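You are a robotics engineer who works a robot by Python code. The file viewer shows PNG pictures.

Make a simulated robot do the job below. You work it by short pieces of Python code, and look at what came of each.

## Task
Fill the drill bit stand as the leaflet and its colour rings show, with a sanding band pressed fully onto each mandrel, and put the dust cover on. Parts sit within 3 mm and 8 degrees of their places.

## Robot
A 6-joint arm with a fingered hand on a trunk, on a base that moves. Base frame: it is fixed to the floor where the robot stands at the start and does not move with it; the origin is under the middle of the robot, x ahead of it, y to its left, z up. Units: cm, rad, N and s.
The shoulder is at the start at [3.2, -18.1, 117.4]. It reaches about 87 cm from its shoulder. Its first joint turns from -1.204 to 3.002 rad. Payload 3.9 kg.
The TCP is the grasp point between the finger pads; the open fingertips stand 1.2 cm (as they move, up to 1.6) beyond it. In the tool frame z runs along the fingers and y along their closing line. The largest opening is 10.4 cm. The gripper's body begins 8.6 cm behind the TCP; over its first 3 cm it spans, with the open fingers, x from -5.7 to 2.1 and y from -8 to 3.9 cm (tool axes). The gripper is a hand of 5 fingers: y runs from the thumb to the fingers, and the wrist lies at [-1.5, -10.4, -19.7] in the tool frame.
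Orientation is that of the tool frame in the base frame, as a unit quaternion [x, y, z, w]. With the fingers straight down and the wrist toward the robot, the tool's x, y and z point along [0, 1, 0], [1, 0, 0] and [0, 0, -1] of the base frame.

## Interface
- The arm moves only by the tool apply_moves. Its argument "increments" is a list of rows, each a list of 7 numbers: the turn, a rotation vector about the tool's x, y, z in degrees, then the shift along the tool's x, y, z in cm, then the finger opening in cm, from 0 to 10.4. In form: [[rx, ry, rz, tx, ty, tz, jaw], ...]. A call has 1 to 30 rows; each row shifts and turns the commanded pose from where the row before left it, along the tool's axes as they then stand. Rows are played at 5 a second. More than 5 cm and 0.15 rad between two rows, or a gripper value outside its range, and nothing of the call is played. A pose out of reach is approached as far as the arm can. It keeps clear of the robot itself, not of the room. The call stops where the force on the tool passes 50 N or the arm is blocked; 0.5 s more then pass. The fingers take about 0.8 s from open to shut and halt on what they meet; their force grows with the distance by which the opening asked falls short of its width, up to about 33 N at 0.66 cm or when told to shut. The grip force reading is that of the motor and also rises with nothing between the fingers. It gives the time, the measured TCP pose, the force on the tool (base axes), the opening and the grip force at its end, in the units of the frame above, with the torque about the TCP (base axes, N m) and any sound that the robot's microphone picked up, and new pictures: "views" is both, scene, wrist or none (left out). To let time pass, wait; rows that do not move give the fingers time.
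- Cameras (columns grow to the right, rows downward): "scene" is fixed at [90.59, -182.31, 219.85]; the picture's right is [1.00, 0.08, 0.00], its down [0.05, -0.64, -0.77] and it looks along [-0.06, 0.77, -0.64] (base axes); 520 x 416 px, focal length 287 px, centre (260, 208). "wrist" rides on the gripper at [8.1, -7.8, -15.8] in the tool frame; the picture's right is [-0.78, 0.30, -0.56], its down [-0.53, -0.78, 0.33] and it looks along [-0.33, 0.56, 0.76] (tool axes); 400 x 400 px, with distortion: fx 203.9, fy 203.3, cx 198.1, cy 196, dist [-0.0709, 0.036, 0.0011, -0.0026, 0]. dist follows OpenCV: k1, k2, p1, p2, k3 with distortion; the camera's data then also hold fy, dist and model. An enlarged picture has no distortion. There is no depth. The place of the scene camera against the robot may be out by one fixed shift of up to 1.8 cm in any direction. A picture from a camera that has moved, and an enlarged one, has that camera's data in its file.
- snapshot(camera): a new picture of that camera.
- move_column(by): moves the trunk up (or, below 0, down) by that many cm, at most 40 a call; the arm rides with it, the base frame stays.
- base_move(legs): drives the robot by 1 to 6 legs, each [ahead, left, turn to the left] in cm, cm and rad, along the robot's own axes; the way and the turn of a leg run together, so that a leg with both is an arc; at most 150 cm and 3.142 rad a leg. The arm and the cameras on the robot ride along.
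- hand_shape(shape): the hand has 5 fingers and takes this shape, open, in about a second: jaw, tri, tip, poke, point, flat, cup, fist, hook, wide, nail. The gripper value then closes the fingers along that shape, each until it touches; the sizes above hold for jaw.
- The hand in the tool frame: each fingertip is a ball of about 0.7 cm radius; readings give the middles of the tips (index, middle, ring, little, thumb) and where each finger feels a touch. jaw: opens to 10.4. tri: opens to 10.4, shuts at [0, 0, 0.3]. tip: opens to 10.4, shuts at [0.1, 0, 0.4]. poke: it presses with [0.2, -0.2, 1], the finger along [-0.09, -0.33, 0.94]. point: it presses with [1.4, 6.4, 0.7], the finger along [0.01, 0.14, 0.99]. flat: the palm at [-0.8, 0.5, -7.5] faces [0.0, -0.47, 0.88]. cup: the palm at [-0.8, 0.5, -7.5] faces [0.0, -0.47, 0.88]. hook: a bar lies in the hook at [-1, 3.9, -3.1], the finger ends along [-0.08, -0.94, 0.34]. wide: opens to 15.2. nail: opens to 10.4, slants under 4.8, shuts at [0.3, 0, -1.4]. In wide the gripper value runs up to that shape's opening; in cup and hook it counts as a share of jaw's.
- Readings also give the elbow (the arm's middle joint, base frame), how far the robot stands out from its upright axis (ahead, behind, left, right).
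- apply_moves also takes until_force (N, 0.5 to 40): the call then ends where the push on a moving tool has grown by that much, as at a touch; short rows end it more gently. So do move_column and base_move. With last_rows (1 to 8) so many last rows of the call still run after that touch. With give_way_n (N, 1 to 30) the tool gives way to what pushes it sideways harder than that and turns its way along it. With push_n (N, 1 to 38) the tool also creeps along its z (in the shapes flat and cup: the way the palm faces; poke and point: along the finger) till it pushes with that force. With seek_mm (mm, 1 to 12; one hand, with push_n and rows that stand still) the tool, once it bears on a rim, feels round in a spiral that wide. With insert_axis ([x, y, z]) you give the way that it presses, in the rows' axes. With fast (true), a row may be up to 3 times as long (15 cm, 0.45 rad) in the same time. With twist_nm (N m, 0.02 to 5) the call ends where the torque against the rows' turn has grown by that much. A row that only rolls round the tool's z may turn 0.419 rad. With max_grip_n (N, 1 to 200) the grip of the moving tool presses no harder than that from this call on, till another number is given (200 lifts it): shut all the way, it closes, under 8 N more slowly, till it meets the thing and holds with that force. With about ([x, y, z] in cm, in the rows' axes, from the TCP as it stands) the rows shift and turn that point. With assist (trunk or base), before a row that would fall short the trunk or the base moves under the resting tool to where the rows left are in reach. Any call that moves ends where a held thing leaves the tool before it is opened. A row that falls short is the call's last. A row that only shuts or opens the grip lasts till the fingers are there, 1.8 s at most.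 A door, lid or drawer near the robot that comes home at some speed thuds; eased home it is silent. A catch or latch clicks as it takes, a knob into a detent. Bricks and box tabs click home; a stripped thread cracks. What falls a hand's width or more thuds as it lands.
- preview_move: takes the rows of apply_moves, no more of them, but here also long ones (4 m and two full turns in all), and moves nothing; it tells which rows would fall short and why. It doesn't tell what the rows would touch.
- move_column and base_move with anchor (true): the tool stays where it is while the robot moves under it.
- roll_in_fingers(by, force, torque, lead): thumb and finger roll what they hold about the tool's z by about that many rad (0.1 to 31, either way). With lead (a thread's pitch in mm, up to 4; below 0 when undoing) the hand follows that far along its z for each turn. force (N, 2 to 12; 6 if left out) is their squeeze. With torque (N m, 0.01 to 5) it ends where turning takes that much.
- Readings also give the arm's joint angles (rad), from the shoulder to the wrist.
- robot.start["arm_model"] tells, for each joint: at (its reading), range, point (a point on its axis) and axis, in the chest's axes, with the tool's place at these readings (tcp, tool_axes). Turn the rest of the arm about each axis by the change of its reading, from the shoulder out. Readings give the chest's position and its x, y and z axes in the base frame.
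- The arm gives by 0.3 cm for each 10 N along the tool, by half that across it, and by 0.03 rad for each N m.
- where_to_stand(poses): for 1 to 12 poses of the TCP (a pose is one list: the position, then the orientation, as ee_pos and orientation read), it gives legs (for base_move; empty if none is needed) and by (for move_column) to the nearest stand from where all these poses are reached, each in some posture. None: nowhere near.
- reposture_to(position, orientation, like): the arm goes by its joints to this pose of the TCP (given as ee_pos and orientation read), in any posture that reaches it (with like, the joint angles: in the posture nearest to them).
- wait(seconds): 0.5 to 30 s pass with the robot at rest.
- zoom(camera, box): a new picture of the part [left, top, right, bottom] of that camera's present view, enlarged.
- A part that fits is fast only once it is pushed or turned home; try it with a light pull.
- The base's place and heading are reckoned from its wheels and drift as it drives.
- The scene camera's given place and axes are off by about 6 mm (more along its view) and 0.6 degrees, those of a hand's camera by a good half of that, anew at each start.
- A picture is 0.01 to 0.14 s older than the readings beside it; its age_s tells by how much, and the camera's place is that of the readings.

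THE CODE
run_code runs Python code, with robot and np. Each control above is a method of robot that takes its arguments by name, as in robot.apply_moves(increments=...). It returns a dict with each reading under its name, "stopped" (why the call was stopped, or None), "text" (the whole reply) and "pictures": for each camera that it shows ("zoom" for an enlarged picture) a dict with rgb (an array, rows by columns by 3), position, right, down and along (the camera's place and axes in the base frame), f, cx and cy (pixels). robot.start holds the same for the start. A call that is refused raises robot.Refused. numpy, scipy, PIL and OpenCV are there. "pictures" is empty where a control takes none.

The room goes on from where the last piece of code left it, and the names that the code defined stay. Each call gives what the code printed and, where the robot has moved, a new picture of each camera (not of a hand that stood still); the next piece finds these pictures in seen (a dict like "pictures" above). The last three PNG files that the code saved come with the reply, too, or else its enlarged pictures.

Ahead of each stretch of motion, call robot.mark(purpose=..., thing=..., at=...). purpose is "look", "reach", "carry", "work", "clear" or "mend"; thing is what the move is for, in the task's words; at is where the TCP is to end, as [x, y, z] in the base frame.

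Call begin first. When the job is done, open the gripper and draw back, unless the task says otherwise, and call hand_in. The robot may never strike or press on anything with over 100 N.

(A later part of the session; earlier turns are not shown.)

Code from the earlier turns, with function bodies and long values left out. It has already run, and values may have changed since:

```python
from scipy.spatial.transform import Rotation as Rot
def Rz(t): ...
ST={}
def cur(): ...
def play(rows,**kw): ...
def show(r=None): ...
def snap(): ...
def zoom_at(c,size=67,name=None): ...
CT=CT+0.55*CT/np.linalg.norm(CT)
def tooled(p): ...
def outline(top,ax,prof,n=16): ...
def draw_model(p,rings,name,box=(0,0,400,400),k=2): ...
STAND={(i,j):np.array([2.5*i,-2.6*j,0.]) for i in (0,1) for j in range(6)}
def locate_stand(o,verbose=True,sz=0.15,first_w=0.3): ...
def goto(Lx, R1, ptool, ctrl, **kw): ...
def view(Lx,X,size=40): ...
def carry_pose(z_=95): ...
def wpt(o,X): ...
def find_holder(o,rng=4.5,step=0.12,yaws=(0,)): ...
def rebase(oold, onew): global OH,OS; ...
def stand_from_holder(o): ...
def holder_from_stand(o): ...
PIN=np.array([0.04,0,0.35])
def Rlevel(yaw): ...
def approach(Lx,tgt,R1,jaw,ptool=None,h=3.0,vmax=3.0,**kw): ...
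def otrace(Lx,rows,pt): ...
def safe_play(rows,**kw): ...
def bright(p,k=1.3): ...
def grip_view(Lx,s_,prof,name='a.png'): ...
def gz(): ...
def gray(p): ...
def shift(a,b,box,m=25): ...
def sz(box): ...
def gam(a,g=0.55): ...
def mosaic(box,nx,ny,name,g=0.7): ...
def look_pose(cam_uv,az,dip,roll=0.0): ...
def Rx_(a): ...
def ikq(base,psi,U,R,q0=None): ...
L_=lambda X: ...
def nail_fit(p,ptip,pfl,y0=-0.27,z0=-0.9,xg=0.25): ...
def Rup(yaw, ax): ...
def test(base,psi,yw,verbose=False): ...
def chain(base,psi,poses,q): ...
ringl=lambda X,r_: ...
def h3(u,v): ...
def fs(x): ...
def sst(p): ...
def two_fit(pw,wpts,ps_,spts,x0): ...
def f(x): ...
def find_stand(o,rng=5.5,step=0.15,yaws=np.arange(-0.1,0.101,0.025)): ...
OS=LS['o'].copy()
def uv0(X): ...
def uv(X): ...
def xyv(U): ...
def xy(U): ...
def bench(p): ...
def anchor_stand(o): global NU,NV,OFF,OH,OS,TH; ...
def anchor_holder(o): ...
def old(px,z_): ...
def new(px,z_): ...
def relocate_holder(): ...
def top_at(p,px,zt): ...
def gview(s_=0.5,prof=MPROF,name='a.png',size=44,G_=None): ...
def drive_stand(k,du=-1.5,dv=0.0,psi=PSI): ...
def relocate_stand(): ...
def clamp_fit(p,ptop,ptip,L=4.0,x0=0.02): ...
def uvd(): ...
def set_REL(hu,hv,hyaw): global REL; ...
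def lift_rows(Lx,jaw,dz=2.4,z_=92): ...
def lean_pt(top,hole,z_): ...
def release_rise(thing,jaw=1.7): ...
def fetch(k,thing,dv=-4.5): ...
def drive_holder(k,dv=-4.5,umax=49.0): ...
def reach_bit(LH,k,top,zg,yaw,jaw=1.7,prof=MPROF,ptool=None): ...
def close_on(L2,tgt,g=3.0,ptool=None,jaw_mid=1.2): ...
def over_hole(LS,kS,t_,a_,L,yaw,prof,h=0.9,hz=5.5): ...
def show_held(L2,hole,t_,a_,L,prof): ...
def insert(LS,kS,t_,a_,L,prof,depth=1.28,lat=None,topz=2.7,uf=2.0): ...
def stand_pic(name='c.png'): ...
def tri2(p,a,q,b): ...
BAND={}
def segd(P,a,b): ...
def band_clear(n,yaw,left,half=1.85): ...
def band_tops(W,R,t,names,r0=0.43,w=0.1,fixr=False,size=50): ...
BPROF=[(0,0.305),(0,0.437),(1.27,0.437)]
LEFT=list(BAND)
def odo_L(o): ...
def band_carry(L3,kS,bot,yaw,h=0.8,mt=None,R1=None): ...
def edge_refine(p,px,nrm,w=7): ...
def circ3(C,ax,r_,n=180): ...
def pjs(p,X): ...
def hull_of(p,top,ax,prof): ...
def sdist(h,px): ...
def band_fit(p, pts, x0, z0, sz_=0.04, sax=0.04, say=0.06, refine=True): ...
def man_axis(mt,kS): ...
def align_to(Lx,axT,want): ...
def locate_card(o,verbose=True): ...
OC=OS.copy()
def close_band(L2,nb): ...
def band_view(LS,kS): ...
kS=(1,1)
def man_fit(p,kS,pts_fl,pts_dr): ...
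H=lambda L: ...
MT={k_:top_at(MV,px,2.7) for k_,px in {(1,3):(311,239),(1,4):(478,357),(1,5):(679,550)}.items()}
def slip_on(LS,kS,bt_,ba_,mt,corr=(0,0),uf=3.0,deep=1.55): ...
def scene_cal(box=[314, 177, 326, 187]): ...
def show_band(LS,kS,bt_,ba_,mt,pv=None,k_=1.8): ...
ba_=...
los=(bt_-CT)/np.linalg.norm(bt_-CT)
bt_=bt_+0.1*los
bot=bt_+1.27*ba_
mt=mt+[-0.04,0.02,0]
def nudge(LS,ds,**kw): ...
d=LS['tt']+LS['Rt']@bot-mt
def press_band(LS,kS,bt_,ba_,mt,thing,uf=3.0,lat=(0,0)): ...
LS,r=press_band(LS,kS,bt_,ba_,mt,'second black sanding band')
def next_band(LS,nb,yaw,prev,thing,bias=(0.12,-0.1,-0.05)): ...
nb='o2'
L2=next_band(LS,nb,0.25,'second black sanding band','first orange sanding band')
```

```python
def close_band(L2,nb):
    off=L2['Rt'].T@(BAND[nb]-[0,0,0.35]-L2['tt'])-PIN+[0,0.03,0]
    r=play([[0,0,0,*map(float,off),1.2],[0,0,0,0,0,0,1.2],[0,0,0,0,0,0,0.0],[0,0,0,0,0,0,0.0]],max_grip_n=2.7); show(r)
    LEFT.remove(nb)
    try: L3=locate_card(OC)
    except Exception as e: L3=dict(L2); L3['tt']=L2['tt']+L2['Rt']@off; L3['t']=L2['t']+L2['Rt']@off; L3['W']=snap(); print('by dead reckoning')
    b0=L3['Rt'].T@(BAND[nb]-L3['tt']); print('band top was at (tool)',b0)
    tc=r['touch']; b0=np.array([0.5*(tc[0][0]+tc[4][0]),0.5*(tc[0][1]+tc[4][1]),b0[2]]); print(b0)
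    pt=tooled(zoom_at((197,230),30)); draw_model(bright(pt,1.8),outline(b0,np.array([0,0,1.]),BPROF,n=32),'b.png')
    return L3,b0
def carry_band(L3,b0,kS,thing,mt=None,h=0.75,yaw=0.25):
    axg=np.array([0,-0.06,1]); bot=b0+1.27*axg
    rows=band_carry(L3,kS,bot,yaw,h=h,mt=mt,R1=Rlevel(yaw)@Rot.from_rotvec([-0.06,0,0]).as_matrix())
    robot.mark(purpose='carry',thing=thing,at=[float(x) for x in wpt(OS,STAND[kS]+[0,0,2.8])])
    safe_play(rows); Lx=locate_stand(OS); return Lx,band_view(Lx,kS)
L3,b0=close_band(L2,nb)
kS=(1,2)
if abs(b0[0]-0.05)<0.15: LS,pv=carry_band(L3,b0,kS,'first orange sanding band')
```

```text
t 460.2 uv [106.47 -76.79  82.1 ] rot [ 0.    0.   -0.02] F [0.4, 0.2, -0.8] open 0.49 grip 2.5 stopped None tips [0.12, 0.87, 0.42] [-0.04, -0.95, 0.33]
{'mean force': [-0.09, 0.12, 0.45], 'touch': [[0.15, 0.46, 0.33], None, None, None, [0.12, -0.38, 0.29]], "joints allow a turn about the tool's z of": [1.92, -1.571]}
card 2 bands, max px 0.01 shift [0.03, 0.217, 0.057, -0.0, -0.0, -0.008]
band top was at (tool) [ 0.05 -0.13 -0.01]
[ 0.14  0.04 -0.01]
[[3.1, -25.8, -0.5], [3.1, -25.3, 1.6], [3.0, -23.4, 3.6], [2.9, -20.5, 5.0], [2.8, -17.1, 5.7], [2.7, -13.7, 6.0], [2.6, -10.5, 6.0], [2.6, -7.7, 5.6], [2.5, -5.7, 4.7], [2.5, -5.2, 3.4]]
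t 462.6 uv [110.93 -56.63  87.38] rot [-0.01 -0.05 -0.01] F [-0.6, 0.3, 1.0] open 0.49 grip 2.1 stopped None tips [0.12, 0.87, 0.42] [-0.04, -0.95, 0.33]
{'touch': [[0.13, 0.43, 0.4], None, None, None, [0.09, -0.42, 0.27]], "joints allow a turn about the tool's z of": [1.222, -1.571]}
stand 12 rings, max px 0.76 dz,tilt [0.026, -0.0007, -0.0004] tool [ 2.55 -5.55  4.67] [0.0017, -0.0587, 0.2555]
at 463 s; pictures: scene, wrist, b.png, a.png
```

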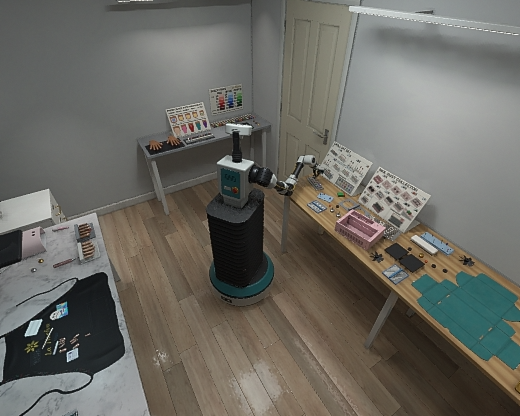

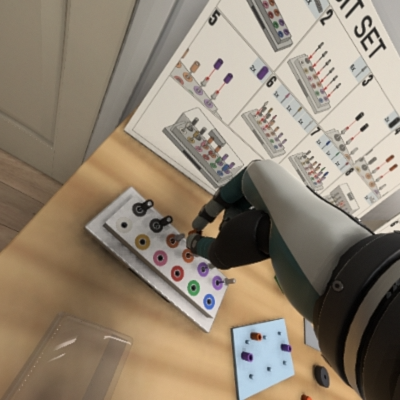

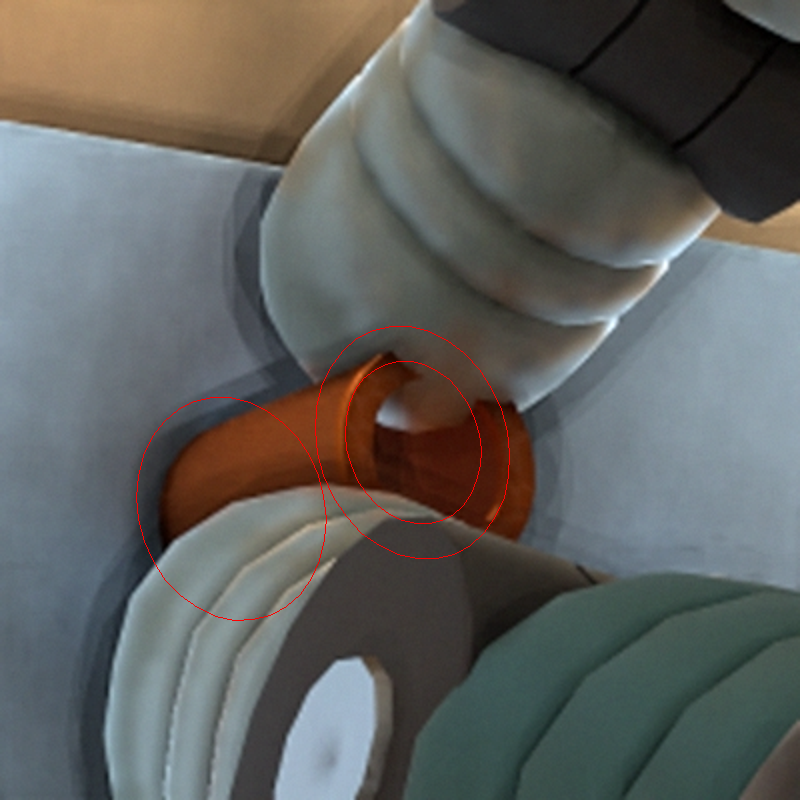

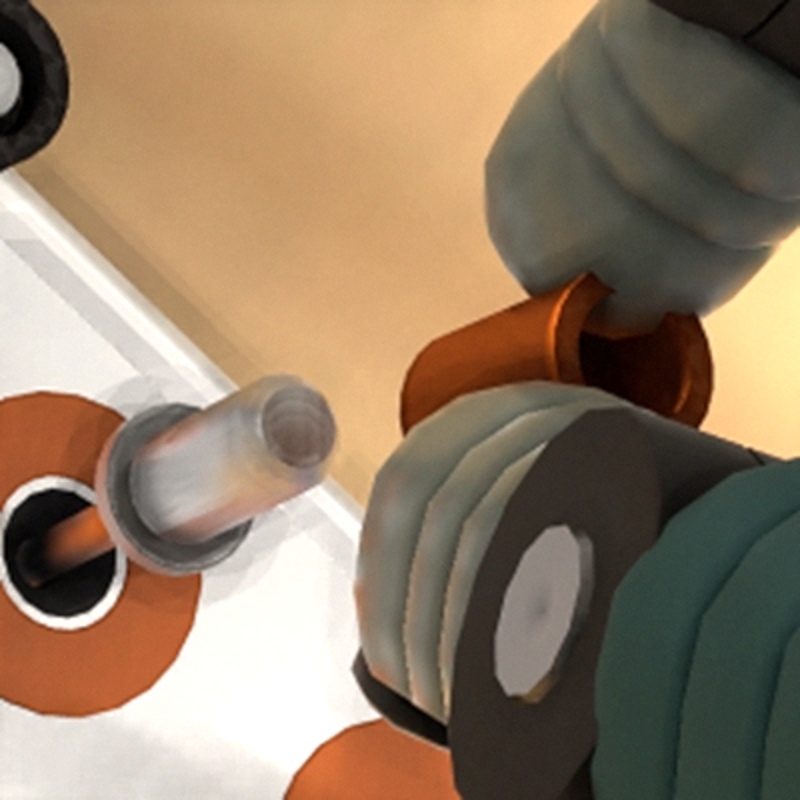

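```python
def fit_both(LS,pv,kS,b0,bpts,mtop=None,mt=None):
    bt_,ba_,res=band_fit(tooled(pv),H(bpts),b0[:2],b0[2]); print(bt_,ba_,np.round(res,1))
    if mtop is not None: mt=top_at(pv,mtop,2.7)
    print('lean',mt-STAND[kS]); print('band bottom - drum top',LS['tt']+LS['Rt']@(bt_+1.27*ba_)-mt,'axis',LS['Rt']@ba_)
    return bt_,ba_,mt
def mouth_over(LS,kS,bt_,ba_,mt,h=0.27):
    bot=bt_+1.27*ba_; want=0.5*(man_axis(mt,kS)+[0,0,-1]); want/=np.linalg.norm(want)
    R1=align_to(LS,ba_,want) if np.linalg.norm(LS['Rt']@ba_-want)>0.06 else LS['Rt']
    safe_play(goto(LS,R1,bot,[mt+[0,0,h+0.25],mt+[0,0,h]],jaw=0.0,nmin=3))
    L2=locate_stand(OS); print('band bottom - drum top',L2['tt']+L2['Rt']@bot-mt); show_band(L2,kS,bt_,ba_,mt); return L2
bt_,ba_,mt=fit_both(LS,pv,kS,b0,[(402,425),(403,392),(414,364),(440,340),(490,317),(540,295),(570,282),(703,330),(712,360),(712,390),(705,415)],mtop=(299,426))
LS=mouth_over(LS,kS,bt_,ba_,mt)
```

```text
[-0.02  0.03 -0.  ] [ 0.02 -0.03  1.  ] [ 0.1  0.1  0.  -0.3  1.1 -3.6 -0.2  0.7  0.7 -0.6 -1.   0.1  0.4  0.1]
lean [-0.13  0.16  2.7 ]
band bottom - drum top [ 0.25 -0.5   0.71] axis [ 0.03  0.02 -1.  ]
t 463.6 uv [110.68 -55.92  86.93] rot [-0.01 -0.06 -0.01] F [0.3, 0.5, 0.3] open 0.49 grip 2.4 stopped None tips [0.12, 0.87, 0.42] [-0.04, -0.95, 0.33]
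{'touch': [[0.12, 0.39, 0.36], None, None, None, [0.06, -0.33, 0.23]], "joints allow a turn about the tool's z of": [1.222, -1.571]}
stand 12 rings, max px 0.81 dz,tilt [0.0697, 0.0004, 0.0] tool [ 2.21 -5.05  4.23] [0.0023, -0.0593, 0.2543]
band bottom - drum top [-0.09  0.01  0.27]
scene shift 0.4 0.2
at 464 s; pictures: scene, wrist, a.png, c.png
```

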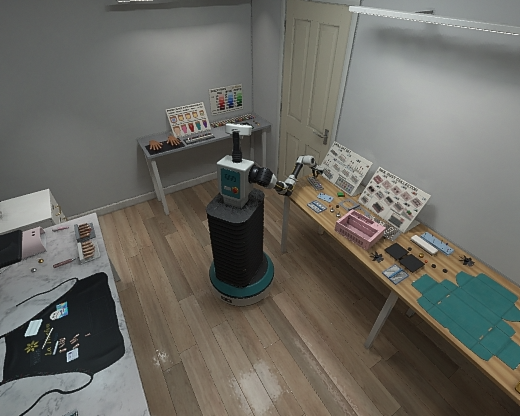

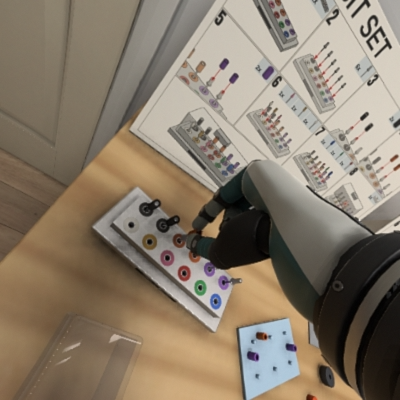

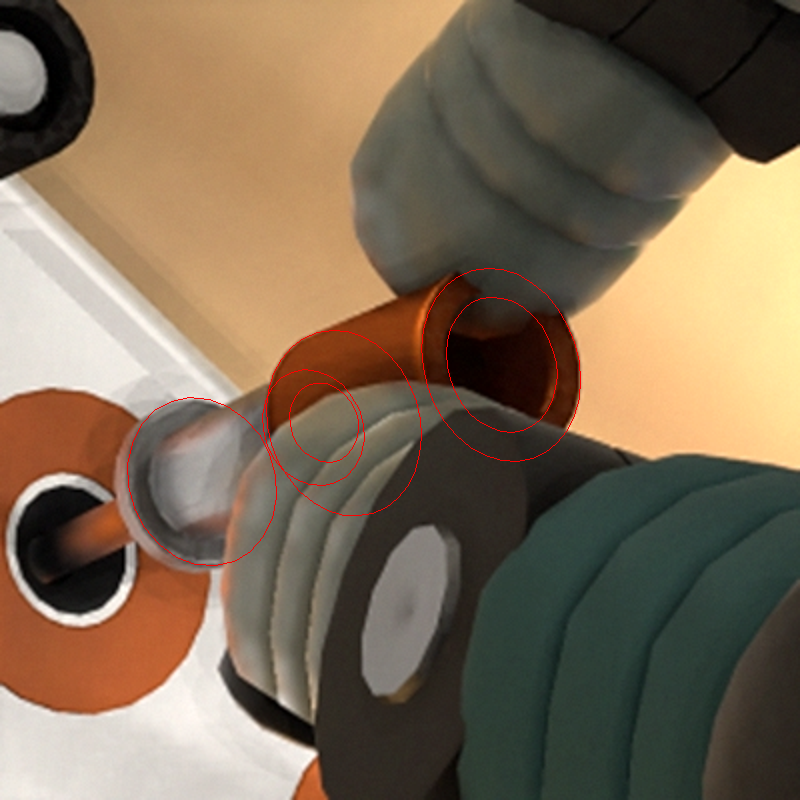

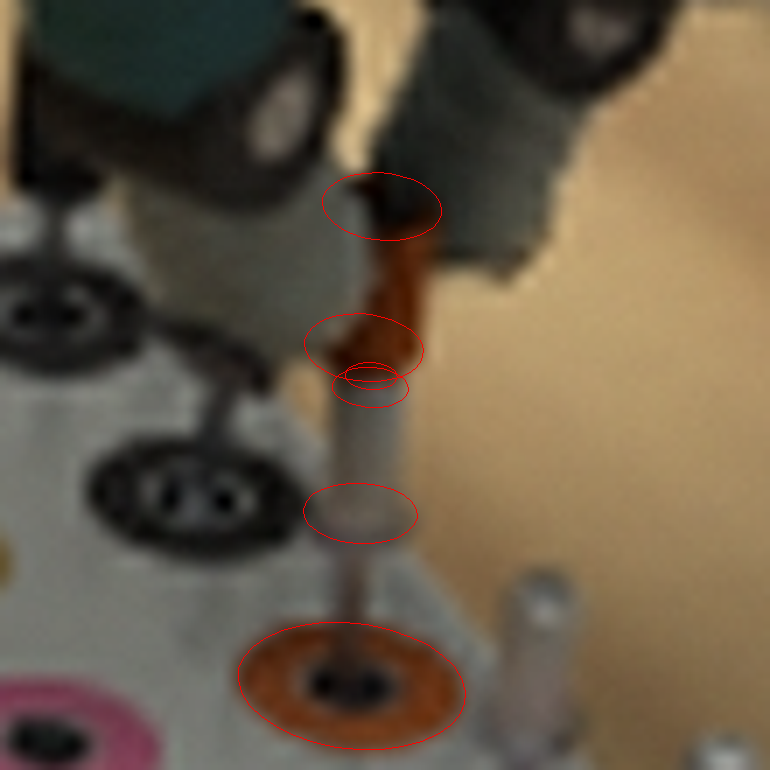

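```python
def press_band(LS,kS,bt_,ba_,mt,thing,uf=3.0,corr=(0,0)):
    bot=bt_+1.27*ba_; cen=STAND[kS]; lean=(mt-cen)[:2]; B=LS['tt']+LS['Rt']@bot; lat=(mt-B)[:2]*0.9+corr
    robot.mark(purpose='work',thing=thing,at=[float(x) for x in wpt(OS,cen+[0,0,2.7])])
    tot=B[2]-0.15-1.46+0.4; n=int(np.ceil(tot/0.22)); ds=[np.r_[lat,-0.05],np.r_[0,0,-0.1]]+[np.r_[(-0.12*lean if i>=3 else np.zeros(2)),-tot/n] for i in range(n)]
    r=play([[0,0,0,*map(float,LS['Rt'].T@d),0.0] for d in ds],until_force=uf); show(r)
    L2=locate_stand(OS); print('band bottom (if no slip)',L2['tt']+L2['Rt']@bot-cen,'HEARD',r.get('heard'))
    pv=view(L2,cen+[0,0,2.3],36); draw_model(bright(pv,1.8),[],'a.png')
    return L2,r
LS,r=press_band(LS,kS,bt_,ba_,mt,'first orange sanding band')
```

```text
t 466.3 uv [111.05 -56.14  85.24] rot [-0.01 -0.05 -0.01] F [-1.5, -0.1, 0.2] open 0.49 grip 2.9 stopped stopped in row 10: the force on the tool changed by as much as was asked; the commanded pose now lies on the row's line, as far along as the tool got tips [0.18, 0.67, 0.34] [0.12, -0.66, 0.18]
{'touch': [[0.17, 0.39, 0.34], None, None, None, [0.12, -0.21, 0.27]], "joints allow a turn about the tool's z of": [1.222, -1.396], 'heard': 'snap', 'stopped in row 10': "the force on the tool changed by as much as was asked; the commanded pose now lies on the row's line, as far along as the tool got"}
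stand 12 rings, max px 1.29 dz,tilt [0.0563, -0.0013, -0.0015] tool [ 2.57 -5.08  2.52] [0.0021, -0.0593, 0.2548]
band bottom (if no slip) [0.14 0.14 1.25] HEARD snap
at 466 s; pictures: scene, wrist, a.png
```

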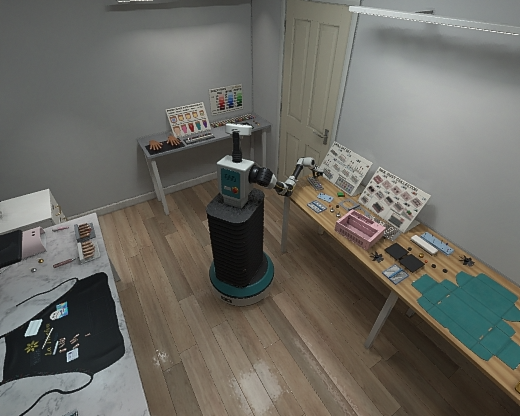

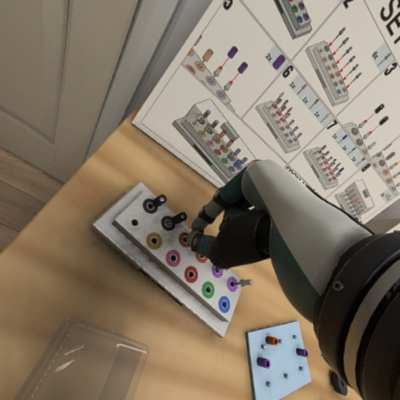

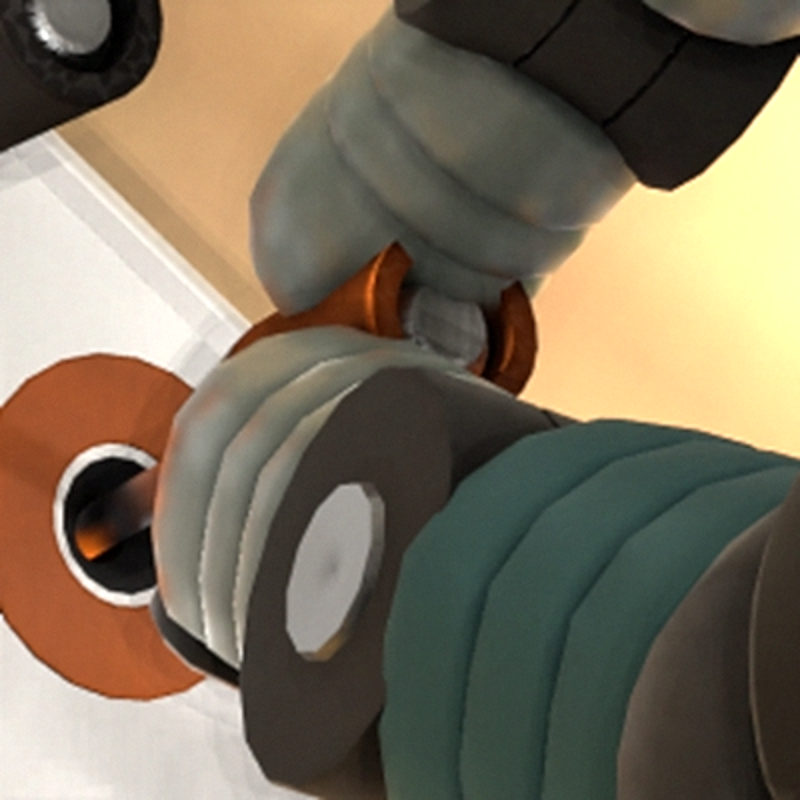

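```python
nb='o1'
L2=next_band(LS,nb,0.45,'first orange sanding band','second orange sanding band',bias=(0.25,-0.18,0.0))
```

```text
[[2.6, -5.1, 3.5], [2.5, -6.1, 5.3], [2.4, -8.5, 6.4], [2.1, -11.6, 6.8], [1.9, -14.9, 6.6], [1.6, -18.1, 6.0], [1.4, -21.0, 4.7], [1.3, -22.5, 2.5], [1.3, -22.8, 0.4], [1.3, -22.8, -0.5], [1.3, -22.8, -0.9]]
t 470.5 uv [105.26 -73.04  82.18] rot [0.   0.   0.19] F [-0.7, -0.4, -0.5] open 1.71 grip 0.0 stopped None tips [0.1, 1.65, 0.37] [-0.02, -1.71, 0.3]
{"joints allow a turn about the tool's z of": [2.269, -1.571]}
card 2 bands, max px 0.01 shift [0.078, 0.346, -0.026, 0.0, 0.0, -0.007]
off [ 0.06 -0.01  0.06]
at 470 s; pictures: scene, wrist, a.png
```

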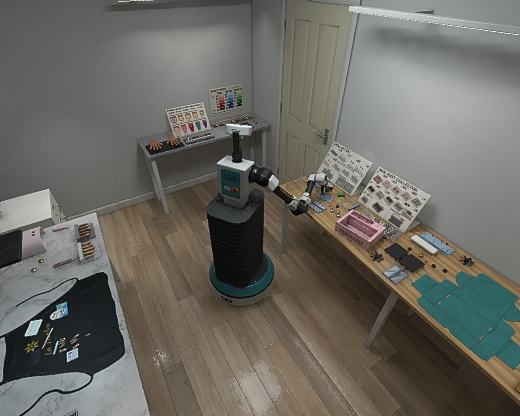

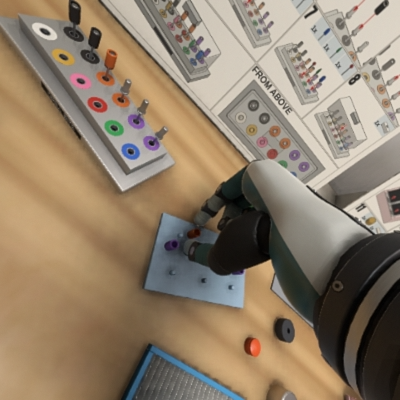

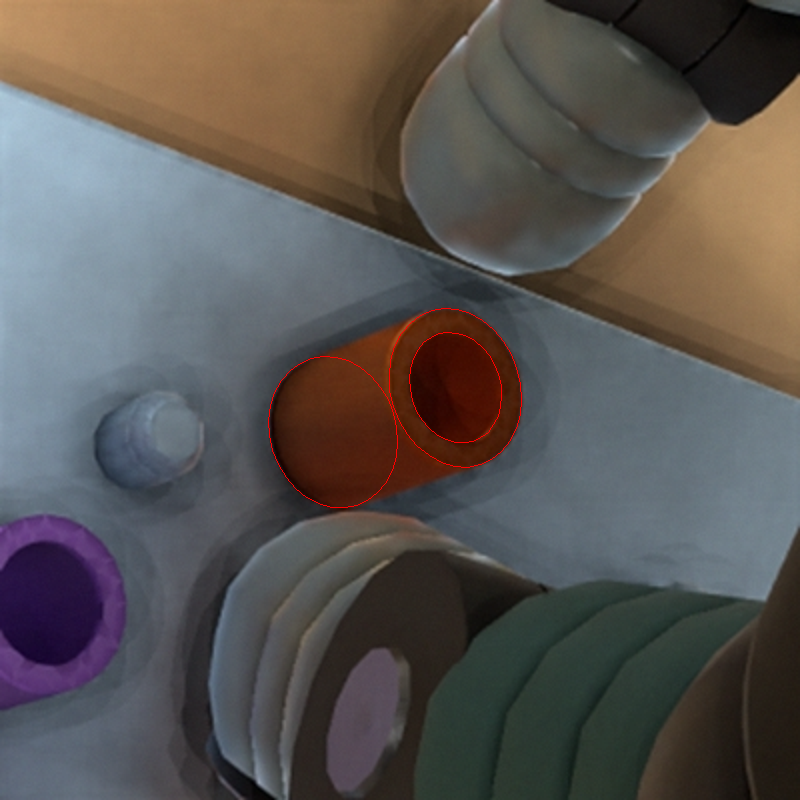

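```python
L3,b0=close_band(L2,nb)
kS=(1,3)
if abs(b0[0]-0.05)<0.15: LS,pv=carry_band(L3,b0,kS,'second orange sanding band',mt=MT[kS]+[-0.1,0.15,0])
```

```text
t 472.1 uv [105.18 -73.01  82.03] rot [0.   0.   0.19] F [-1.3, -0.9, 0.4] open 0.68 grip 2.7 stopped None tips [0.12, 0.92, 0.35] [-0.04, -1.02, 0.21]
{'mean force': [-0.1, 0.04, 0.1], 'touch': [[0.12, 0.49, 0.38], None, None, None, [-0.02, -0.32, 0.34]], "joints allow a turn about the tool's z of": [2.269, -1.571]}
card 2 bands, max px 0.01 shift [0.066, 0.25, 0.103, -0.0, -0.001, -0.006]
band top was at (tool) [ 0.08 -0.05  0.04]
[0.05 0.08 0.04]
[[1.1, -22.6, -0.4], [1.1, -22.0, 1.9], [1.3, -20.1, 4.3], [1.6, -17.0, 5.6], [1.9, -13.6, 6.0], [2.1, -10.6, 5.8], [2.2, -8.4, 4.8], [2.3, -7.8, 3.4]]
t 474.3 uv [109.84 -58.84  87.59] rot [-0.01 -0.06 -0.01] F [-0.2, -0.6, -0.1] open 0.66 grip 2.4 stopped None tips [0.12, 0.92, 0.35] [-0.04, -1.02, 0.21]
{'touch': [[0.08, 0.5, 0.4], None, None, None, [-0.02, -0.29, 0.32]], "joints allow a turn about the tool's z of": [1.396, -1.571]}
stand 11 rings, max px 0.15 dz,tilt [-0.0047, -0.0011, -0.0008] tool [ 2.07 -8.06  4.82] [0.0054, -0.0633, 0.2533]
at 474 s; pictures: scene, wrist, b.png, a.png
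```

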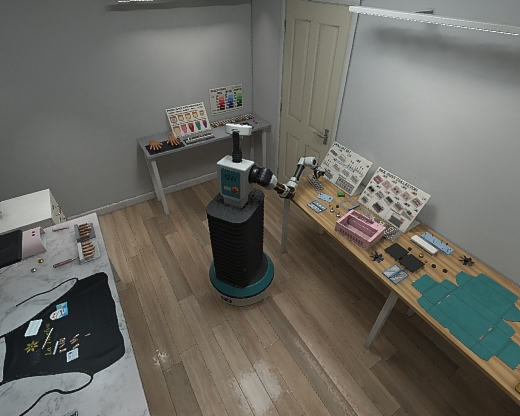

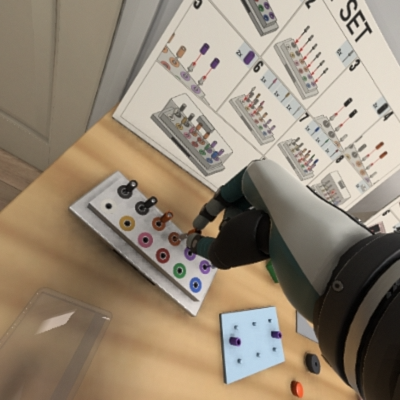

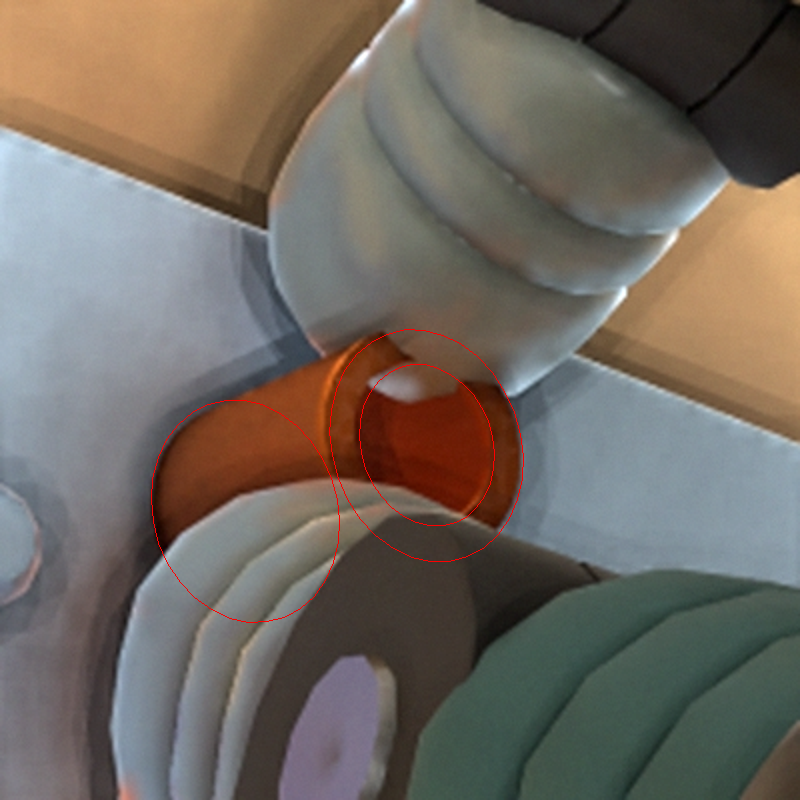

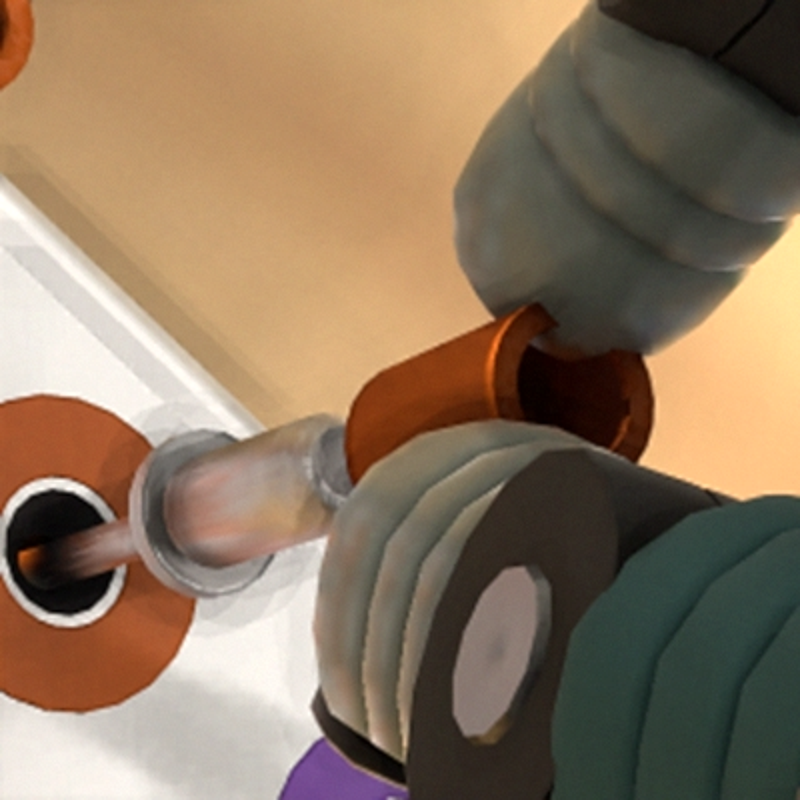

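```python
bt_,ba_,mt=fit_both(LS,pv,kS,b0,[(349,475),(346,437),(355,402),(380,375),(430,351),(480,327),(520,310),(644,365),(653,395),(653,425),(644,450)],mtop=(350,464))
print(MT[kS]-STAND[kS])
LS=mouth_over(LS,kS,bt_,ba_,mt)
```

```text
[0.06 0.06 0.05] [-0.01 -0.01  1.  ] [ 0.2 -0.1 -0.  -0.3  0.1  0.5 -2.1  0.5  0.5 -0.4 -1.2  0.2 -0.3  0.3]
lean [-0.11 -0.17  2.7 ]
band bottom - drum top [-0.2  -0.01  0.81] axis [ 0.05 -0.   -1.  ]
[-0.14 -0.17  2.7 ]
t 475.0 uv [109.99 -58.91  86.9 ] rot [-0.   -0.06 -0.01] F [0.2, 0.0, 0.4] open 0.66 grip 2.5 stopped None tips [0.12, 0.92, 0.35] [-0.04, -1.02, 0.21]
{'touch': [[0.19, 0.54, 0.39], None, None, None, [0.0, -0.27, 0.32]], "joints allow a turn about the tool's z of": [1.396, -1.571]}
stand 11 rings, max px 0.17 dz,tilt [0.0415, 0.001, -0.0007] tool [ 2.38 -8.    4.25] [0.0059, -0.0635, 0.2534]
band bottom - drum top [0.11 0.05 0.23]
scene shift 0.4 0.2
at 475 s; pictures: scene, wrist, a.png, c.png
```

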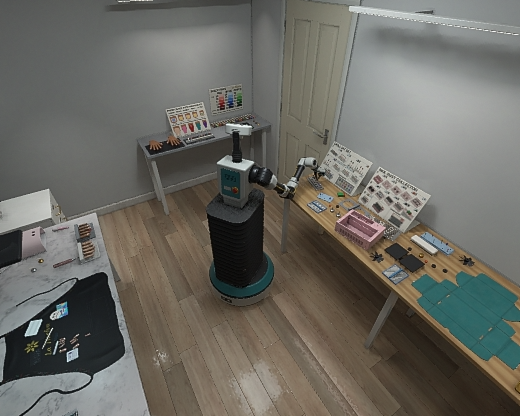

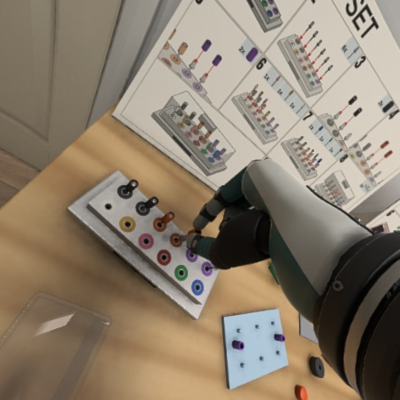

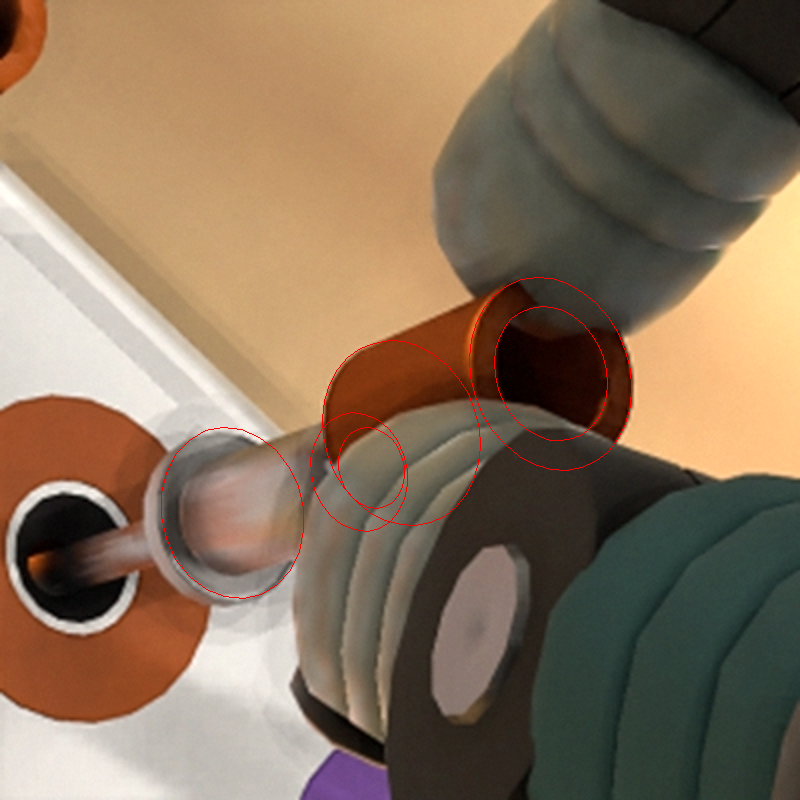

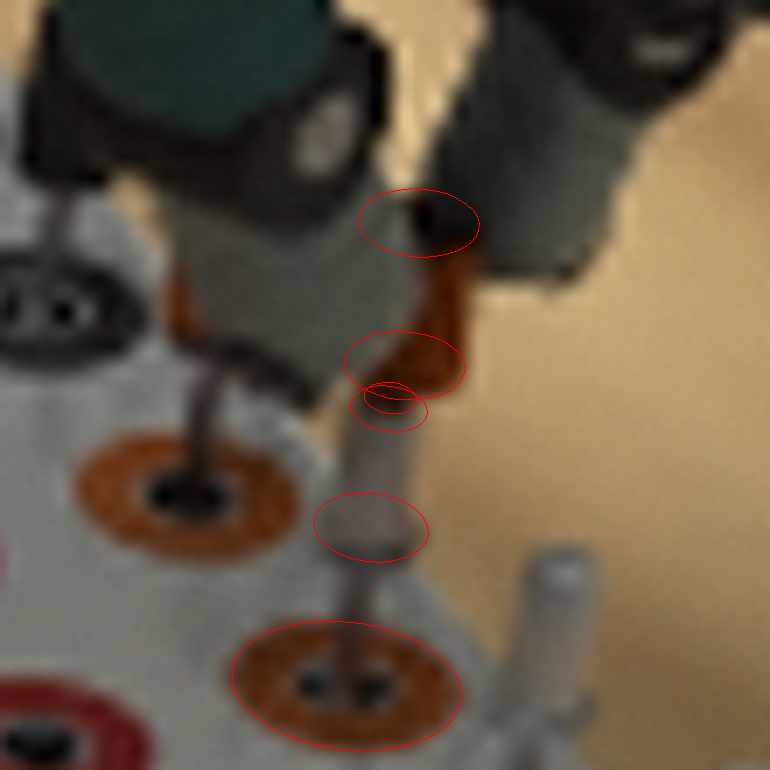

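```python
LS,r=press_band(LS,kS,bt_,ba_,mt+[-0.04,0.01,0],'second orange sanding band')
```

```text
t 477.6 uv [110.15 -58.84  84.94] rot [-0.   -0.06 -0.01] F [-0.6, 0.2, -0.3] open 0.63 grip 3.1 stopped None tips [0.08, 0.72, 0.28] [0.12, -0.74, 0.12]
{'touch': [[0.1, 0.54, 0.23], None, None, None, None], "joints allow a turn about the tool's z of": [1.396, -1.571], 'heard': 'snap'}
stand 10 rings, max px 0.21 dz,tilt [0.0122, 0.0002, -0.0031] tool [ 2.42 -8.04  2.25] [0.0056, -0.0641, 0.2535]
band bottom (if no slip) [ 0.04 -0.17  0.94] HEARD snap
at 478 s; pictures: scene, wrist, a.png
```

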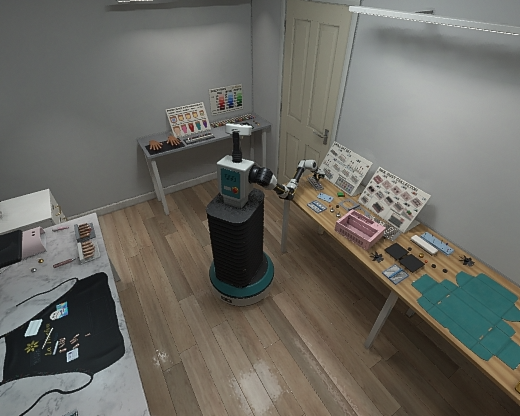

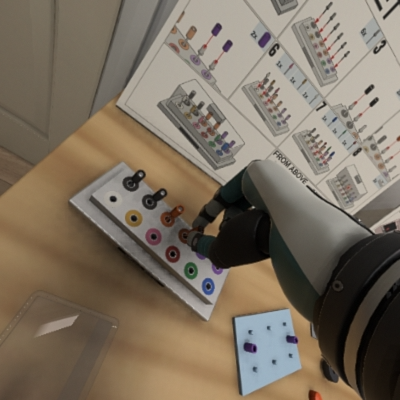

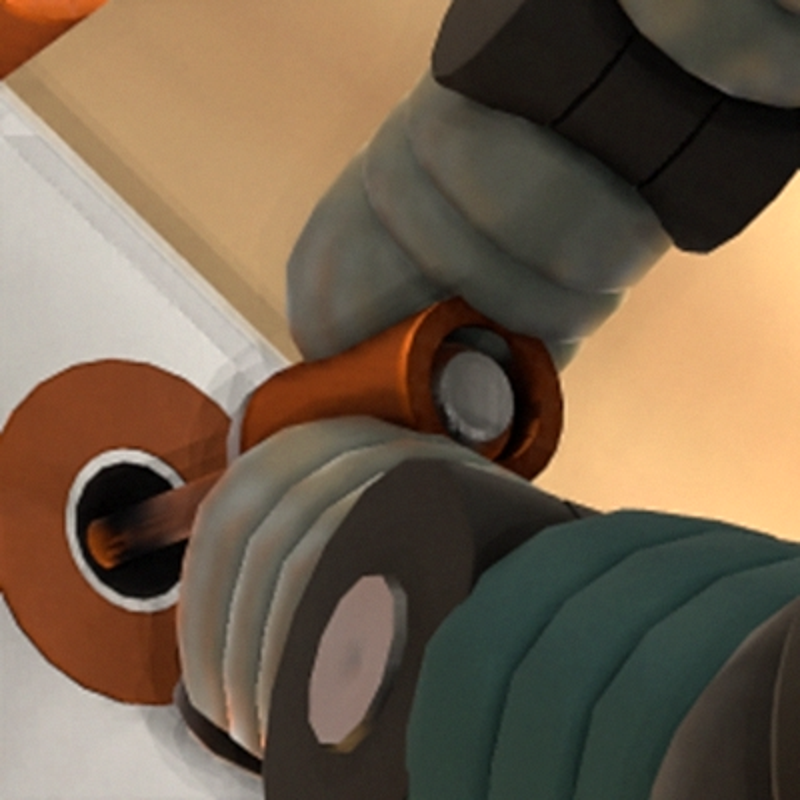

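```python
nb='p1'
L2=next_band(LS,nb,0.55,'second orange sanding band','first purple sanding band',bias=(0.22,-0.15,-0.03))
```

```text
[[2.4, -8.1, 3.3], [2.2, -9.0, 5.2], [1.6, -11.4, 6.4], [0.7, -14.4, 6.6], [-0.2, -17.6, 6.1], [-1.0, -20.3, 4.8], [-1.4, -21.9, 2.6], [-1.5, -22.1, 0.4], [-1.5, -22.1, -0.5], [-1.5, -22.1, -1.0]]
t 481.7 uv [102.7  -71.49  82.01] rot [-0.    0.    0.29] F [0.0, -0.5, -1.1] open 1.32 grip 0.0 stopped None tips [0.03, 1.45, 0.33] [-0.02, -1.58, 0.31]
{"joints allow a turn about the tool's z of": [1.92, -1.92]}
card 2 bands, max px 0.0 shift [0.135, 0.261, 0.01, -0.0, -0.0, -0.005]
off [-0.06 -0.1  -0.08]
at 482 s; pictures: scene, wrist, a.png
```

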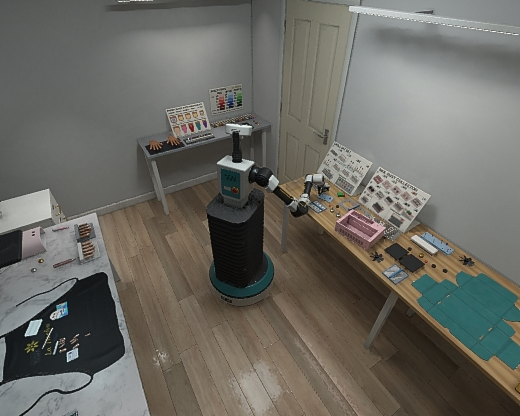

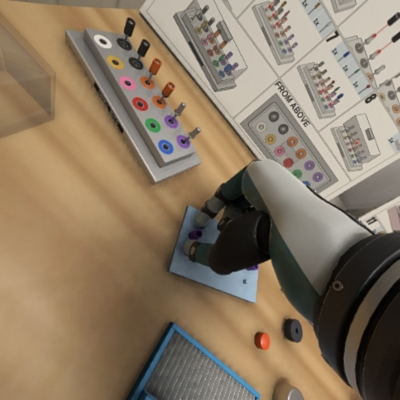

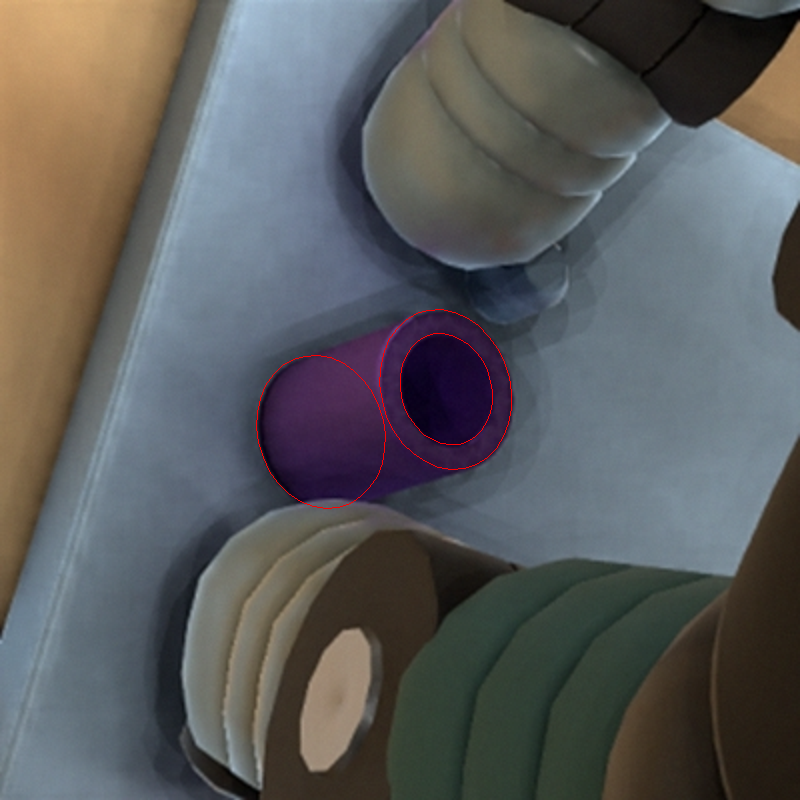

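```python
L3,b0=close_band(L2,nb)
kS=(1,4)
if abs(b0[0]-0.05)<0.15: LS,pv=carry_band(L3,b0,kS,'first purple sanding band',mt=MT[kS]+[0.05,0.15,0])
```

```text
t 483.2 uv [102.8  -71.65  82.05] rot [-0.    0.    0.29] F [0.2, 0.1, 0.6] open 0.14 grip 2.5 stopped None tips [0.15, 0.83, 0.45] [0.0, -1.0, 0.33]
{'mean force': [-0.04, -0.01, 0.47], 'touch': [[0.09, 0.36, 0.52], None, None, None, [0.07, -0.44, 0.33]], "joints allow a turn about the tool's z of": [1.92, -1.92]}
card 1 bands, max px 0.0 shift [0.023, 0.191, -0.0, 0.0, 0.0, 0.001]
band top was at (tool) [ 0.06 -0.05 -0.03]
[ 0.08 -0.04 -0.03]
[[-1.8, -22.0, -0.5], [-1.7, -21.6, 1.6], [-1.1, -20.2, 4.0], [-0.0, -17.8, 5.5], [1.2, -15.0, 6.0], [2.2, -12.3, 5.7], [2.7, -10.5, 4.7], [2.8, -10.0, 3.4]]
t 485.2 uv [110.14 -61.26  87.54] rot [-0.   -0.05 -0.01] F [0.5, -0.6, 0.3] open 0.14 grip 2.1 stopped None tips [0.15, 0.83, 0.45] [0.0, -1.0, 0.33]
{'touch': [[0.12, 0.42, 0.46], None, None, None, [-0.03, -0.47, 0.39]], "joints allow a turn about the tool's z of": [1.396, -1.571]}
stand 12 rings, max px 0.8 dz,tilt [0.1178, 0.0004, -0.0012] tool [  2.99 -10.27   4.87] [0.0078, -0.0553, 0.2565]
at 485 s; pictures: scene, wrist, b.png, a.png
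```

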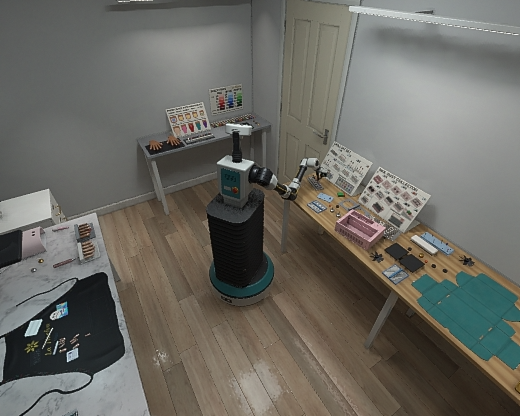

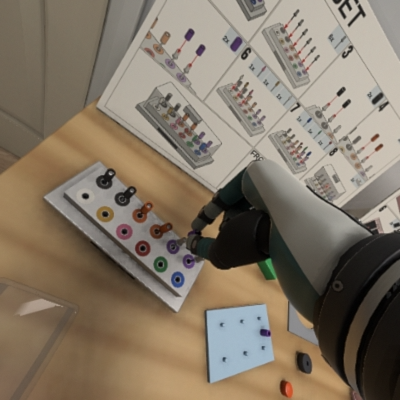

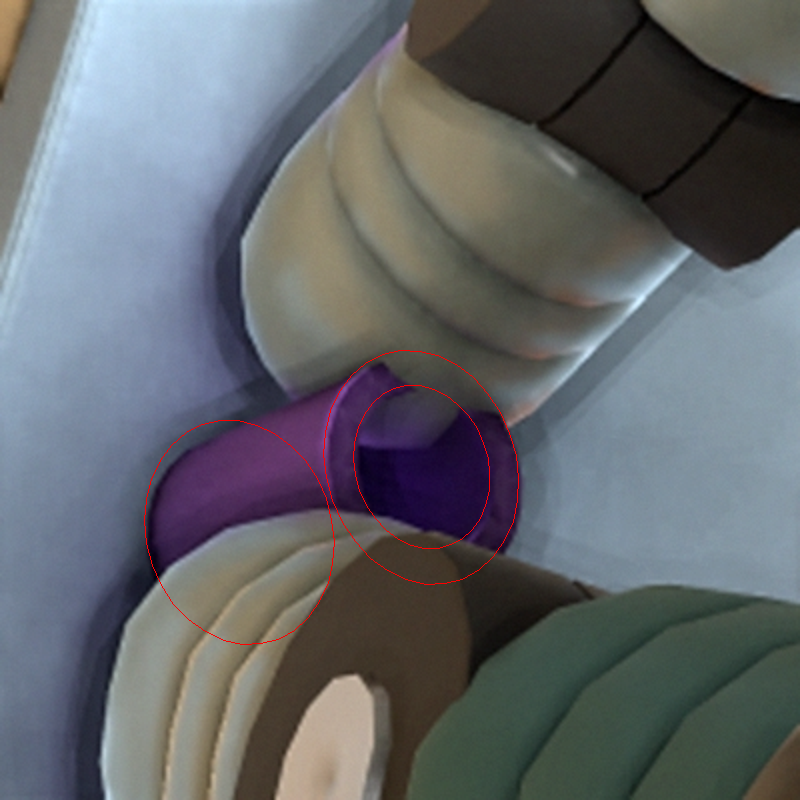

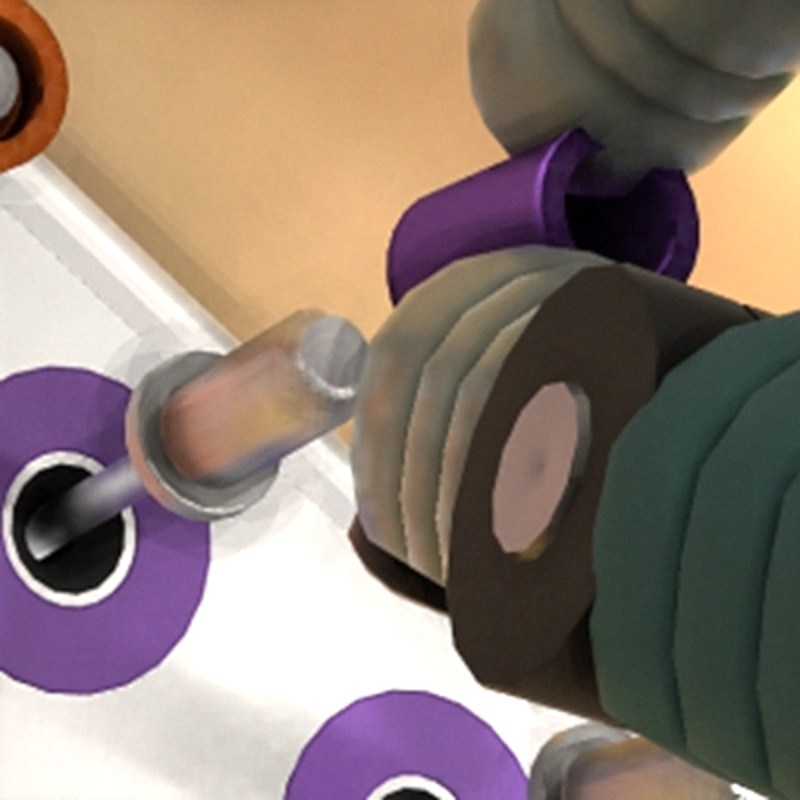

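```python
bt_,ba_,mt=fit_both(LS,pv,kS,b0,[(391,295),(387,262),(396,228),(420,201),(470,178),(520,155),(556,138),(689,182),(698,212),(698,245),(689,275)],mtop=(337,354))
print(MT[kS]-STAND[kS]); mt=mt+[-0.03,0.015,0]
LS=mouth_over(LS,kS,bt_,ba_,mt)
```

```text
[ 0.05 -0.07 -0.02] [ 0.01 -0.03  1.  ] [-0.4  0.5  0.2 -0.2  0.3 -4.6 -0.1  0.9 -0.   0.1 -2.4  0.2  0.2  0. ]
lean [0.23 0.2  2.7 ]
band bottom - drum top [ 0.21 -0.02  0.92] axis [ 0.03  0.01 -1.  ]
[0.2  0.21 2.7 ]
t 486.2 uv [109.87 -60.95  86.93] rot [-0.03  0.   -0.01] F [0.5, -0.3, -0.5] open 0.14 grip 2.8 stopped None tips [0.15, 0.83, 0.45] [0.0, -1.0, 0.33]
{'touch': [[0.05, 0.36, 0.35], None, None, None, [0.1, -0.47, 0.37]], "joints allow a turn about the tool's z of": [1.396, -1.571]}
stand 12 rings, max px 1.2 dz,tilt [0.016, -0.0003, -0.001] tool [  2.71 -10.13   4.19] [-0.0294, -0.0039, 0.2507]
band bottom - drum top [-0.09  0.05  0.24]
scene shift 0.4 0.2
at 486 s; pictures: scene, wrist, a.png, c.png
```

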